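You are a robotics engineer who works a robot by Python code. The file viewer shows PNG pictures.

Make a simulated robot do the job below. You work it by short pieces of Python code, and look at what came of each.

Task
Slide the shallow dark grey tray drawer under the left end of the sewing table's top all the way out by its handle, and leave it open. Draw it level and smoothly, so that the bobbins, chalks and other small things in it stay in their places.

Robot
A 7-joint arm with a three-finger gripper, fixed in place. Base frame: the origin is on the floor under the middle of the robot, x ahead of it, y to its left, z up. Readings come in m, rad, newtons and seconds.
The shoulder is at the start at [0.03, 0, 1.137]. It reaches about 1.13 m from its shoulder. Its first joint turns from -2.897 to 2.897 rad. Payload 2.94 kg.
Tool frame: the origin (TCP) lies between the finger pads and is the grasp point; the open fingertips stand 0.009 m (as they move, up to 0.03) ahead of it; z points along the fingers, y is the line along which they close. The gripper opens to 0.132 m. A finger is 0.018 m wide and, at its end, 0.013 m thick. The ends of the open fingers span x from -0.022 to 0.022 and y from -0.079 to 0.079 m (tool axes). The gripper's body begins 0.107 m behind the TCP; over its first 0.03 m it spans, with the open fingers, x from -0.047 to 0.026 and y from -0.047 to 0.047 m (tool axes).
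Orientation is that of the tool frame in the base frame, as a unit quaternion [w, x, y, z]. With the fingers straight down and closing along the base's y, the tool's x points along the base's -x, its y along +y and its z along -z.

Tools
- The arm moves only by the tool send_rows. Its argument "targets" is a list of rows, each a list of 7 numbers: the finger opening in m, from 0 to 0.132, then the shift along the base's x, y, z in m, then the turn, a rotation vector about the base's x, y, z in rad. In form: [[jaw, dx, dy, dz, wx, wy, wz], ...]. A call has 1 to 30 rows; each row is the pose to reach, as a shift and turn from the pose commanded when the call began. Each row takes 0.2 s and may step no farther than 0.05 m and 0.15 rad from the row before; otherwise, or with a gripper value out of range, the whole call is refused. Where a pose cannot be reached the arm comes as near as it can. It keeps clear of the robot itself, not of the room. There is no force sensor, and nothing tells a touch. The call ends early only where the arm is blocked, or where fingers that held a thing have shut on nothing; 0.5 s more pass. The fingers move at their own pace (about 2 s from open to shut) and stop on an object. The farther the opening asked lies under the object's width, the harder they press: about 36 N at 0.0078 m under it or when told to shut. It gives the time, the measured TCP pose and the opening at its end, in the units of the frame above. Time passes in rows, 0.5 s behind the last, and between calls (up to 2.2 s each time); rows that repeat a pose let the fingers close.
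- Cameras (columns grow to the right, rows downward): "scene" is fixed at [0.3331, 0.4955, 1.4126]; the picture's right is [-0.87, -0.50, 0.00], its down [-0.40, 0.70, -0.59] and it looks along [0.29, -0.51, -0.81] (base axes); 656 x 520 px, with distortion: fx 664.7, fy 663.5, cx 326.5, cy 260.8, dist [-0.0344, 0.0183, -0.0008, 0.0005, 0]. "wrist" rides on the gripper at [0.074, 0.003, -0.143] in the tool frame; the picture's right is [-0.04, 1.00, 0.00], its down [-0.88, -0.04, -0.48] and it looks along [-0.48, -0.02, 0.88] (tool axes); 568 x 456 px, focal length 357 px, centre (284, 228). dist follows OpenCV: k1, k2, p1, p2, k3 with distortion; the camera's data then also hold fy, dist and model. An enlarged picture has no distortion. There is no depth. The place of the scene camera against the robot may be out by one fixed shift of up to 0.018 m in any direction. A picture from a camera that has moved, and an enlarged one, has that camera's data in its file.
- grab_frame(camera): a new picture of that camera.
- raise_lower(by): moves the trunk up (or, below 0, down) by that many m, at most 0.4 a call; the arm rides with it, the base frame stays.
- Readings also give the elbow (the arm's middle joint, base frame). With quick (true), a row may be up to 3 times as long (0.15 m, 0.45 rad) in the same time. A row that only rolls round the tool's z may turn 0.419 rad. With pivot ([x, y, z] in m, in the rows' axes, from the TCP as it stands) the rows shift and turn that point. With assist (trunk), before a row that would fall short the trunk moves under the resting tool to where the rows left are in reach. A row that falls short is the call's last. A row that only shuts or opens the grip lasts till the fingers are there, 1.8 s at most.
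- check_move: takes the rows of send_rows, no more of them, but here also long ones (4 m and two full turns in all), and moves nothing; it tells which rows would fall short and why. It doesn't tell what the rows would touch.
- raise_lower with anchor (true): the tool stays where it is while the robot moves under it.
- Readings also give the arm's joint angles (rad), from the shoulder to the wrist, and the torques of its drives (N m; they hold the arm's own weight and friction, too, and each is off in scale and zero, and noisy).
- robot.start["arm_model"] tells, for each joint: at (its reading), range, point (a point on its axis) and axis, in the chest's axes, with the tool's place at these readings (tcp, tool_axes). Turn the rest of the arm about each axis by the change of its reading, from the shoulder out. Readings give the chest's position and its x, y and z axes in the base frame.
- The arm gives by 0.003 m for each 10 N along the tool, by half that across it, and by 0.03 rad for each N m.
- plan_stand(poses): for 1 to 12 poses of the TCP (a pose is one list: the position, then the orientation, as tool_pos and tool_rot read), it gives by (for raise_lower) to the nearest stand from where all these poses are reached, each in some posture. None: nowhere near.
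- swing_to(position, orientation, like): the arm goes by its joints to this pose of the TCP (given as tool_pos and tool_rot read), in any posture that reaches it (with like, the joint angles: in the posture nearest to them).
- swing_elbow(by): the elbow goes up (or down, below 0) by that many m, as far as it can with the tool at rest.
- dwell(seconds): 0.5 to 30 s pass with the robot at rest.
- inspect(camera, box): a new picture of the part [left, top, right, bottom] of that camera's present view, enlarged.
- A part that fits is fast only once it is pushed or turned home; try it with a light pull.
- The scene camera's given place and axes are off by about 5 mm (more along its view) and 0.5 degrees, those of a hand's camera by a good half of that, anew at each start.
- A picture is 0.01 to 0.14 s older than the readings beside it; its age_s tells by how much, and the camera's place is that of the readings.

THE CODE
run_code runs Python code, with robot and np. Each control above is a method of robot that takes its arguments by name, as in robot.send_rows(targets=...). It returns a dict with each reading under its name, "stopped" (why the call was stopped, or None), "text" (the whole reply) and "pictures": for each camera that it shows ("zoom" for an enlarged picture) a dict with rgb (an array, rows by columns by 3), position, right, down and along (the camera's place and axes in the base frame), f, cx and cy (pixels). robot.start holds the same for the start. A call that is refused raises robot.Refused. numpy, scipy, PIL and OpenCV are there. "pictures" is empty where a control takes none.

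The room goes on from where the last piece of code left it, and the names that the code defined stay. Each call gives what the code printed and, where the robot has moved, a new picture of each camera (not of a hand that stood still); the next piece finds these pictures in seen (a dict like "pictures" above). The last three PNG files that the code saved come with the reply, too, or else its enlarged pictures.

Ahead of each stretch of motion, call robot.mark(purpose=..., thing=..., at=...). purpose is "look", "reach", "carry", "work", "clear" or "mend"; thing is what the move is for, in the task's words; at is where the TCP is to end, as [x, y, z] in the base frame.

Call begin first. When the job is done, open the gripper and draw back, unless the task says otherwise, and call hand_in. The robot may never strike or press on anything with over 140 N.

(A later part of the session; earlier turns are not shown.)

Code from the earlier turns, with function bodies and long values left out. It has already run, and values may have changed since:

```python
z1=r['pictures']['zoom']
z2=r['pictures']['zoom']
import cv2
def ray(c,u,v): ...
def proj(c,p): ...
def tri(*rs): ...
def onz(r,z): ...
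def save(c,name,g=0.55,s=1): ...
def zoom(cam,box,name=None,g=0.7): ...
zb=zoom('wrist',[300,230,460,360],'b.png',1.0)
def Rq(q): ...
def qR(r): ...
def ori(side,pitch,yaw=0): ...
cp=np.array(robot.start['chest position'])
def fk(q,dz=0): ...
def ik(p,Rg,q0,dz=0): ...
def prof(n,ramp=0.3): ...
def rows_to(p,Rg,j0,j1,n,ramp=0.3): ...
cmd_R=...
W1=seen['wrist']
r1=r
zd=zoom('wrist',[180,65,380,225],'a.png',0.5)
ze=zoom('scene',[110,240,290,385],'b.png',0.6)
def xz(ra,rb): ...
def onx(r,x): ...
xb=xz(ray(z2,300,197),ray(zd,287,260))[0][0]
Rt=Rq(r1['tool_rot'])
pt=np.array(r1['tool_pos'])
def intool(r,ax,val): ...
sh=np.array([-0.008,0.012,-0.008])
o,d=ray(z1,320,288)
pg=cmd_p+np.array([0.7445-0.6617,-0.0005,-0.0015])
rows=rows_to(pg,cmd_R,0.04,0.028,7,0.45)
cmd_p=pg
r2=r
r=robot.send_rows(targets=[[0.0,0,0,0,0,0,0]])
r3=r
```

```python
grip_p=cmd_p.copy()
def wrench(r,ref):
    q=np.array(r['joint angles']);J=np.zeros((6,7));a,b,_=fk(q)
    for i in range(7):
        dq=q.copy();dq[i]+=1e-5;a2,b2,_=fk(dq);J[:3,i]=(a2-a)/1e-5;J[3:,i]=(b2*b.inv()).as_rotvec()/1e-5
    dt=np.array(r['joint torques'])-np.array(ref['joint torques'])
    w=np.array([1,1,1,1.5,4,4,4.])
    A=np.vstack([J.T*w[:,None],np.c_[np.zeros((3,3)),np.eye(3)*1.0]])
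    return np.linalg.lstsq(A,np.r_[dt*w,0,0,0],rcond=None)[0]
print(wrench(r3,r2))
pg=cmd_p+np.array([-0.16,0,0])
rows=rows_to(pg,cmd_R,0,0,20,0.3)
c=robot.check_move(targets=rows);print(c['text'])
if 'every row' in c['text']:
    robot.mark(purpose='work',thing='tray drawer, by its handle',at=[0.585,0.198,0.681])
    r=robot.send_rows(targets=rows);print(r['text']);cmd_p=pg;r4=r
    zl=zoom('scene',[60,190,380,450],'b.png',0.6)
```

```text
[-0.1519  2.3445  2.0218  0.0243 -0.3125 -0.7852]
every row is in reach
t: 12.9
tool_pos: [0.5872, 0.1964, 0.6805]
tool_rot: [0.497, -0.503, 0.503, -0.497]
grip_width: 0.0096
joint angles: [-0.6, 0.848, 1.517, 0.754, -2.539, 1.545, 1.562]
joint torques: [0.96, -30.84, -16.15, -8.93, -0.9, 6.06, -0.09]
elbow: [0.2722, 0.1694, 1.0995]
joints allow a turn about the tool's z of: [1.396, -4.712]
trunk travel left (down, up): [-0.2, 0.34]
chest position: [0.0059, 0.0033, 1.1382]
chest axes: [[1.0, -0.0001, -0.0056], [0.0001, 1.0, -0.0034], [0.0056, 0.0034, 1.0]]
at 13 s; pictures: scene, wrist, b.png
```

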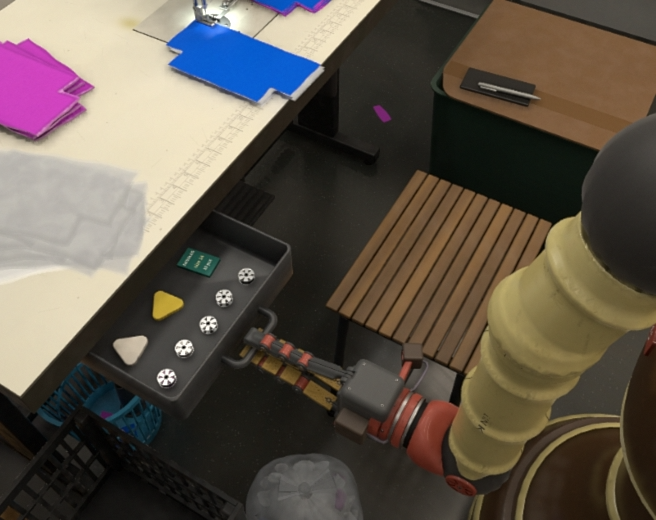

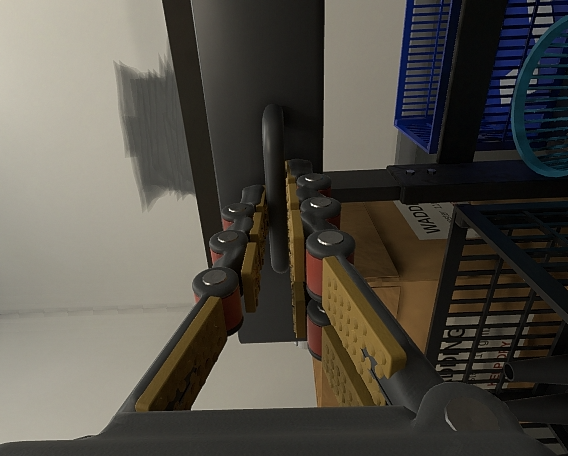

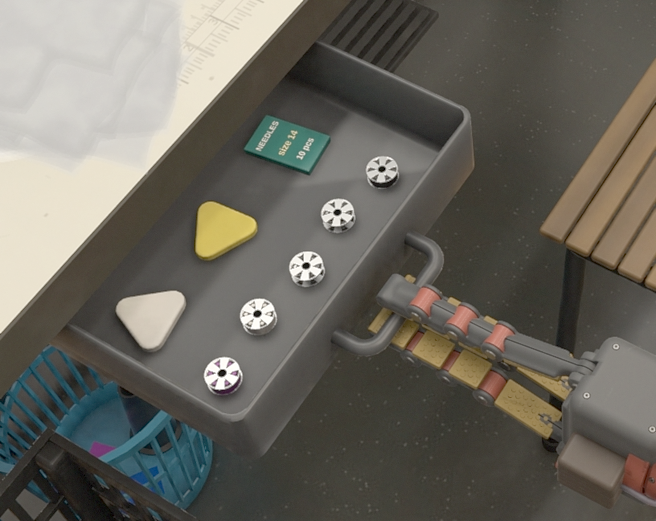

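```python
def jacs(q):
    a,b,pts=fk(q);P=pts+[a];J=np.zeros((6,7));G=np.zeros((7,8))
    for i in range(7):
        dq=q.copy();dq[i]+=1e-5;a2,b2,p2=fk(dq);J[:3,i]=(a2-a)/1e-5;J[3:,i]=(b2*b.inv()).as_rotvec()/1e-5
        G[i]=[(u[2]-v[2])/1e-5*9.81 for u,v in zip(p2+[a2],P)]
    return J,G[:,[2,3,5,7]]
free=[robot.start,r1,r2]
A=np.vstack([np.c_[jacs(np.array(f['joint angles']))[1],np.eye(7)] for f in free]);b=np.concatenate([f['joint torques'] for f in free])
A2=np.vstack([A,np.c_[np.zeros((7,4)),np.eye(7)*0.4]]);gm=np.linalg.lstsq(A2,np.r_[b,np.zeros(7)],rcond=None)[0]
print(gm,(A@gm-b).reshape(3,7))
def force(r):
    J,G=jacs(np.array(r['joint angles']));dt=np.array(r['joint torques'])-np.c_[G,np.eye(7)]@gm
    w=np.array([1,1,1,1.5,3,3,3.])
    A=np.vstack([J.T*w[:,None],np.c_[np.zeros((3,3)),np.eye(3)*2.0]])
    return np.linalg.lstsq(A,np.r_[dt*w,0,0,0],rcond=None)[0].round(1),dt.round(2)
for x in (r1,r2,r3,r4): print(force(x),fk(np.array(x['joint angles']),x['chest position'][2]-cp[2])[0],x['tool_pos'])
```

```text
[ 3.2371  1.708   2.7304  0.9652  1.1551  1.3502 -0.9017 -1.0639 -0.1604 -0.0868 -0.025 ] [[ 0.0551 -0.5146  0.609  -0.1648 -0.1207 -0.1506  0.015 ]
 [-0.0349 -0.0214 -0.2865  0.411   0.0976  0.0327 -0.0155]
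 [-0.2049  0.32   -0.1783 -0.076   0.0488  0.1317  0.0045]]
(array([ 0.4,  0.1, -0.3,  0. , -0.1,  0. ]), array([ 0.03,  0.02,  0.29, -0.41, -0.1 , -0.03,  0.02])) [0.6607 0.1949 0.6867] [0.6617, 0.1969, 0.6831]
(array([ 0.3, -0.1, -0.1, -0. ,  0.1,  0.1]), array([ 0.2 , -0.32,  0.18,  0.08, -0.05, -0.13, -0.  ])) [0.7425 0.1949 0.6861] [0.7447, 0.1989, 0.6811]
(array([ 0.1,  1.2,  2.8,  0. , -0. , -0.3]), array([-1.11, -1.94, -2.53, -1.22,  0.08,  0.77,  0.01])) [0.7417 0.1943 0.6848] [0.7458, 0.1982, 0.6802]
(array([-0.5,  0.9, 12.9, -0. , -0.1,  0.2]), array([-0.2 , -7.31, -4.59, -3.93, -0.71,  3.61, -0.06])) [0.5839 0.1938 0.6849] [0.5872, 0.1964, 0.6805]
at 13 s; pictures: none, as the robot has not moved
```

```python
robot.mark(purpose='work',thing='tray drawer, by its handle, to its end stop',at=[0.54,0.197,0.681])
log=[r4]
def pull(dx,dz,n=3):
    global cmd_p
    pg=cmd_p+np.array([-dx,0,dz])
    r=robot.send_rows(targets=rows_to(pg,cmd_R,0,0,n,0.4));cmd_p=pg;log.append(r)
    F=force(r)[0];lag=r['tool_pos'][0]-(cmd_p[0]-0.001)
    print(r['t'],r['stopped'],r['tool_pos'],r['grip_width'],'lag',round(lag,4),F)
    return r,F,lag
dz=-0.0018
for k in range(3):
    r,F,lag=pull(0.015,dz)
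    dz=-float(np.clip(F[2]*0.00012,-0.001,0.001))
    if r['stopped'] or lag>0.0035 or F[0]<-10: break
zm=zoom('scene',[60,190,380,490],'b.png',0.6)
```

```text
13.9 None [0.5713, 0.1962, 0.6814] 0.0096 lag -0.0005 [ 0.9  3.3  3.7  0.  -0.3 -0. ]
14.9 None [0.5566, 0.1973, 0.6799] 0.0096 lag -0.0002 [-1.1  4.2  5.1  0.  -0.1 -0.2]
15.8 None [0.5409, 0.1967, 0.6808] 0.0096 lag -0.0009 [ 0.8  2.4  3.3  0.1 -0.2 -0.2]
at 16 s; pictures: scene, wrist, b.png
```

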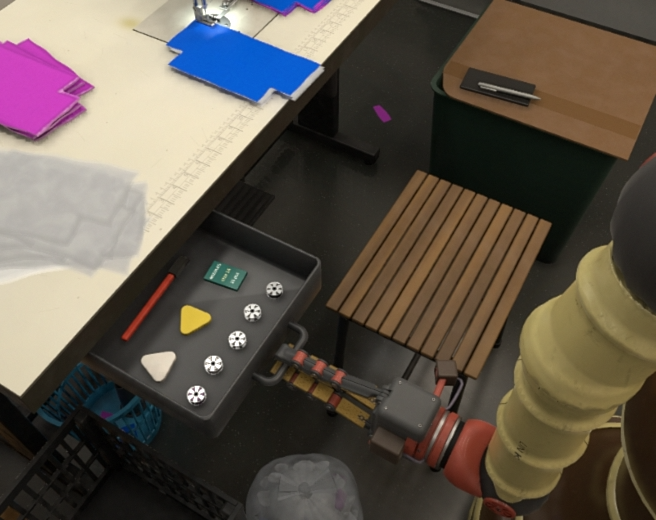

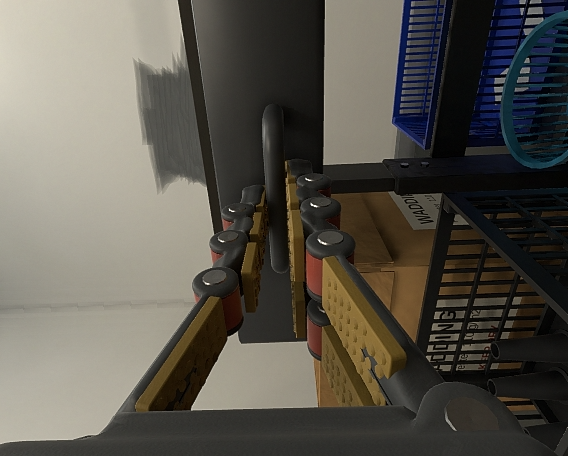

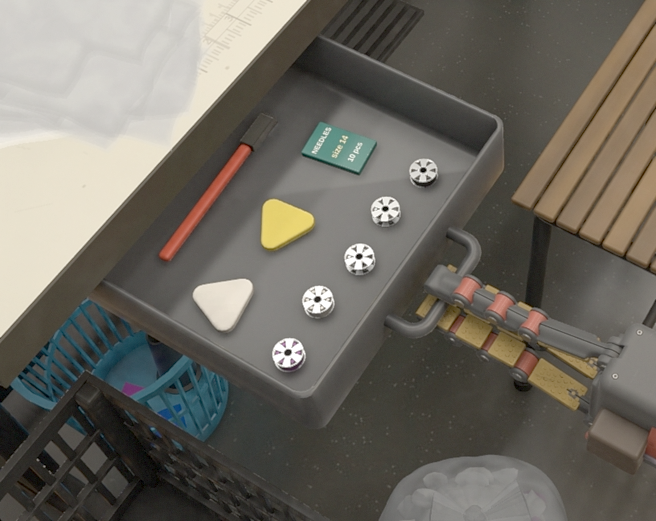

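```python
robot.mark(purpose='work',thing='tray drawer, by its handle, to its end stop',at=[0.496,0.197,0.681])
for k in range(3):
    r,F,lag=pull(0.015,dz)
    dz=-float(np.clip(F[2]*0.00012,-0.001,0.001))
    if r['stopped'] or lag>0.003 or F[0]<-9: break
zn=zoom('scene',[60,190,380,490],'b.png',0.6)
```

```text
16.8 None [0.5266, 0.198, 0.6804] 0.0096 lag -0.0002 [-1.8  4.3 -2.2  0.  -0.1 -0.3]
17.6 None [0.5162, 0.1973, 0.6811] 0.0096 lag 0.0044 [-11.    5.1  -1.5   0.1   0.1  -0.5]
at 18 s; pictures: scene, wrist, b.png
```

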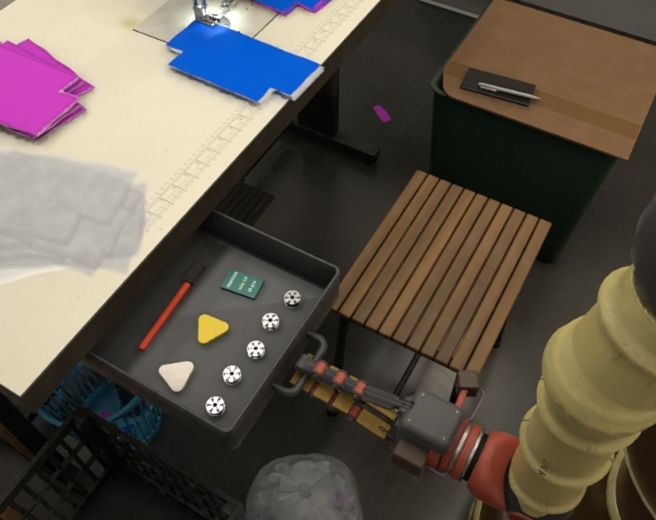

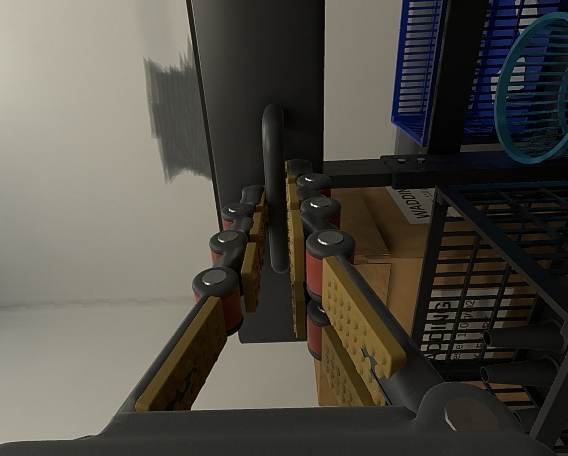

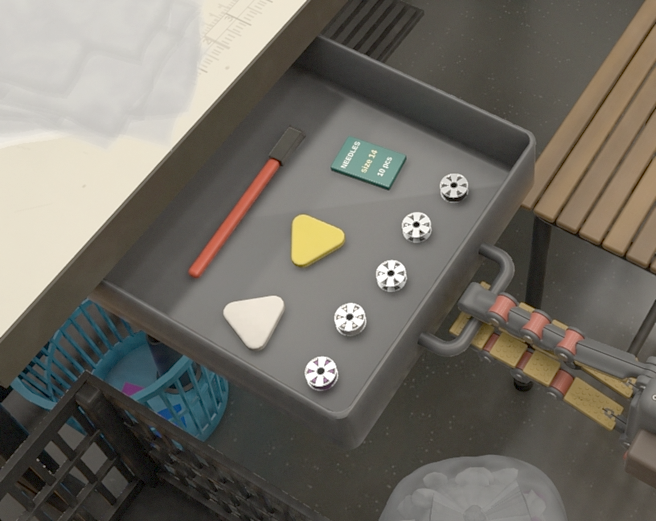

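```python
b0=robot.inspect(camera='scene',box=[190,280,330,420])['pictures']['zoom']
robot.mark(purpose='work',thing='tray drawer, light pull against its end stop',at=[0.515,0.197,0.681])
r,F,lag=pull(0.005,0,2)
b1=robot.inspect(camera='scene',box=[190,280,330,420])['pictures']['zoom']
def bobbins(c):
    g=c['rgb'].min(axis=2);m=(g>130).astype(np.uint8);m=cv2.morphologyEx(m,cv2.MORPH_CLOSE,np.ones((9,9),np.uint8))
    cs,_=cv2.findContours(m,cv2.RETR_EXTERNAL,cv2.CHAIN_APPROX_NONE);out=[]
    for k in cs:
        (u,v),rad=cv2.minEnclosingCircle(k);rm=rad/c['f']*0.84
        if 0.008<rm<0.014 and cv2.contourArea(cv2.convexHull(k))>0.7*np.pi*rad*rad: out.append(onz(ray(c,u,v),0.678)[:2])
    return np.array(sorted(out,key=lambda p:p[1]))
for c in (zl,zm,zn,b0,b1): print(bobbins(c).T)
save(b0,'a.png');save(b1,'b.png')
```

```text
18.2 None [0.5162, 0.1973, 0.6811] 0.0096 lag 0.0094 [-23.2   7.4   1.5   0.1   0.   -0.2]
[[0.6813 0.6873 0.6808 0.6864 0.6805]
 [0.1068 0.1503 0.1941 0.2376 0.281 ]]
[[0.6363 0.6425 0.6361 0.6418 0.6358]
 [0.107  0.1504 0.1939 0.2375 0.2809]]
[[0.6089 0.6148 0.6085 0.6145 0.6083]
 [0.107  0.1505 0.1941 0.2376 0.2811]]
[[0.6082 0.6139 0.6077 0.6146 0.6084]
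 [0.1069 0.1507 0.1943 0.2374 0.2809]]
[[0.6082 0.614  0.6077 0.6139 0.6084]
 [0.1069 0.1506 0.1943 0.2377 0.2809]]
at 18 s; pictures: scene, wrist, a.png, b.png
```

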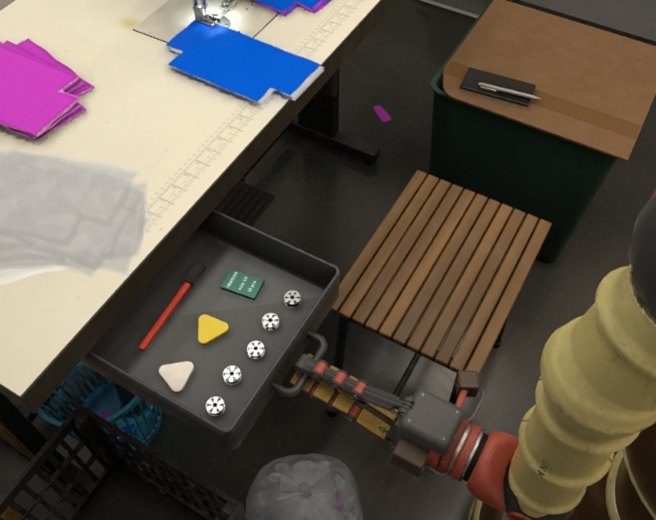

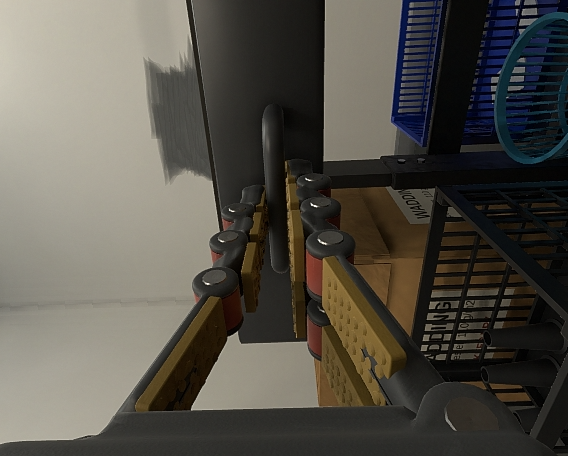

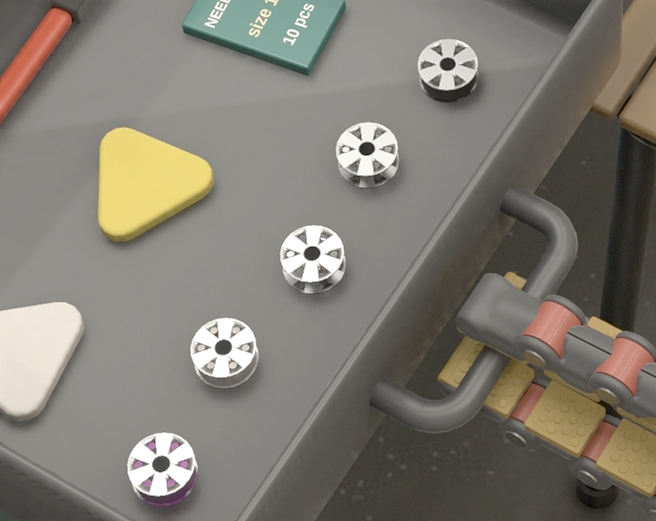

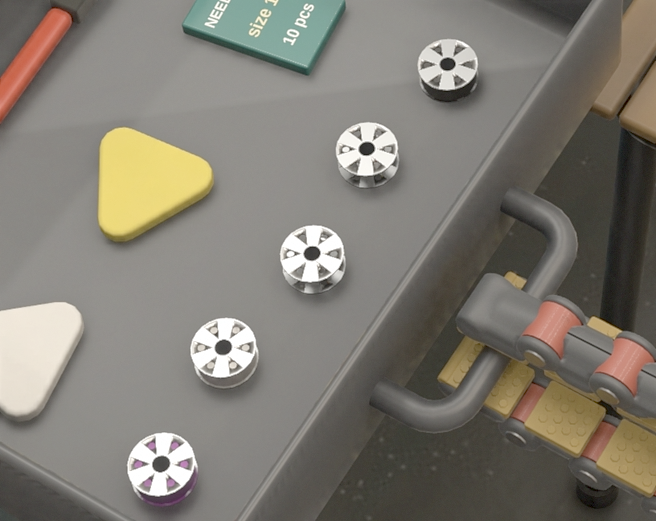

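```python
pg=cmd_p+np.array([-0.085,0,0])
rows=[[0.04,0,0,0,0,0,0]]+rows_to(pg,cmd_R,0.04,0.07,7,0.45)
c=robot.check_move(targets=rows);print(c['text'])
if 'every row' in c['text']:
    robot.mark(purpose='clear',thing='handle of the tray drawer',at=[float(x) for x in pg])
    r=robot.send_rows(targets=rows);print(r['text']);cmd_p=pg
    zo=zoom('scene',[60,190,380,490],'b.png',0.6);print(bobbins(zo).T)
```

```text
every row is in reach
t: 21.7
tool_pos: [0.4203, 0.1974, 0.6769]
tool_rot: [-0.501, 0.503, -0.5, 0.496]
grip_width: 0.0697
joint angles: [-1.012, 0.906, 1.48, 1.03, -2.119, 1.714, 1.806]
joint torques: [0.59, -19.76, -7.95, -1.15, 0.45, 2.47, -0.03]
elbow: [0.1882, 0.2541, 1.0894]
joints allow a turn about the tool's z of: [1.222, -5.061]
trunk travel left (down, up): [-0.204, 0.336]
chest position: [0.0026, 0.0041, 1.1416]
chest axes: [[1.0, 0.0, -0.0026], [0.0, 1.0, -0.0036], [0.0026, 0.0036, 1.0]]
[[0.6089 0.6148 0.6085 0.6145 0.6083]
 [0.107  0.1505 0.1941 0.2376 0.2811]]
at 22 s; pictures: scene, wrist, b.png
```

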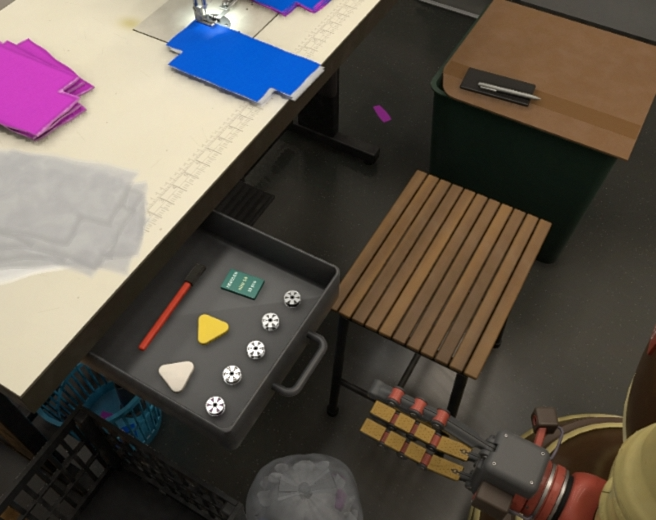

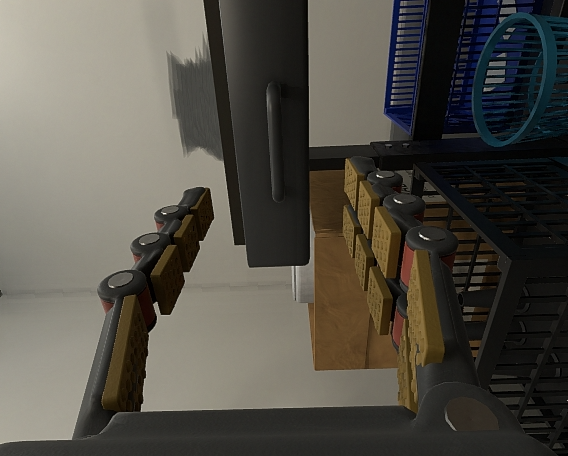

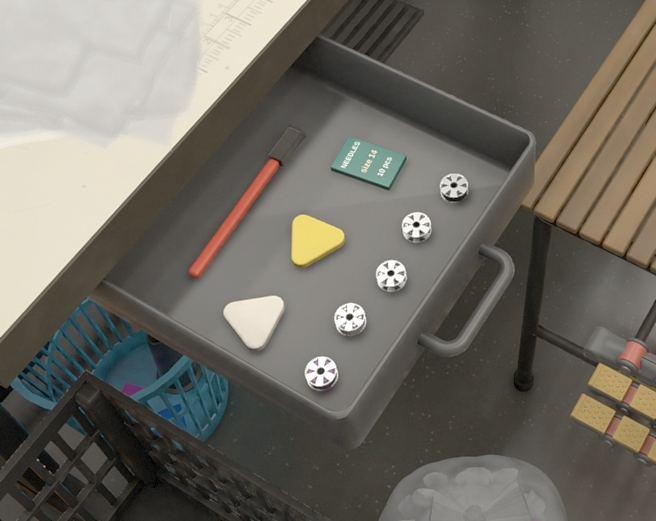

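Request:
hand_in()

```text
Handed in.
```

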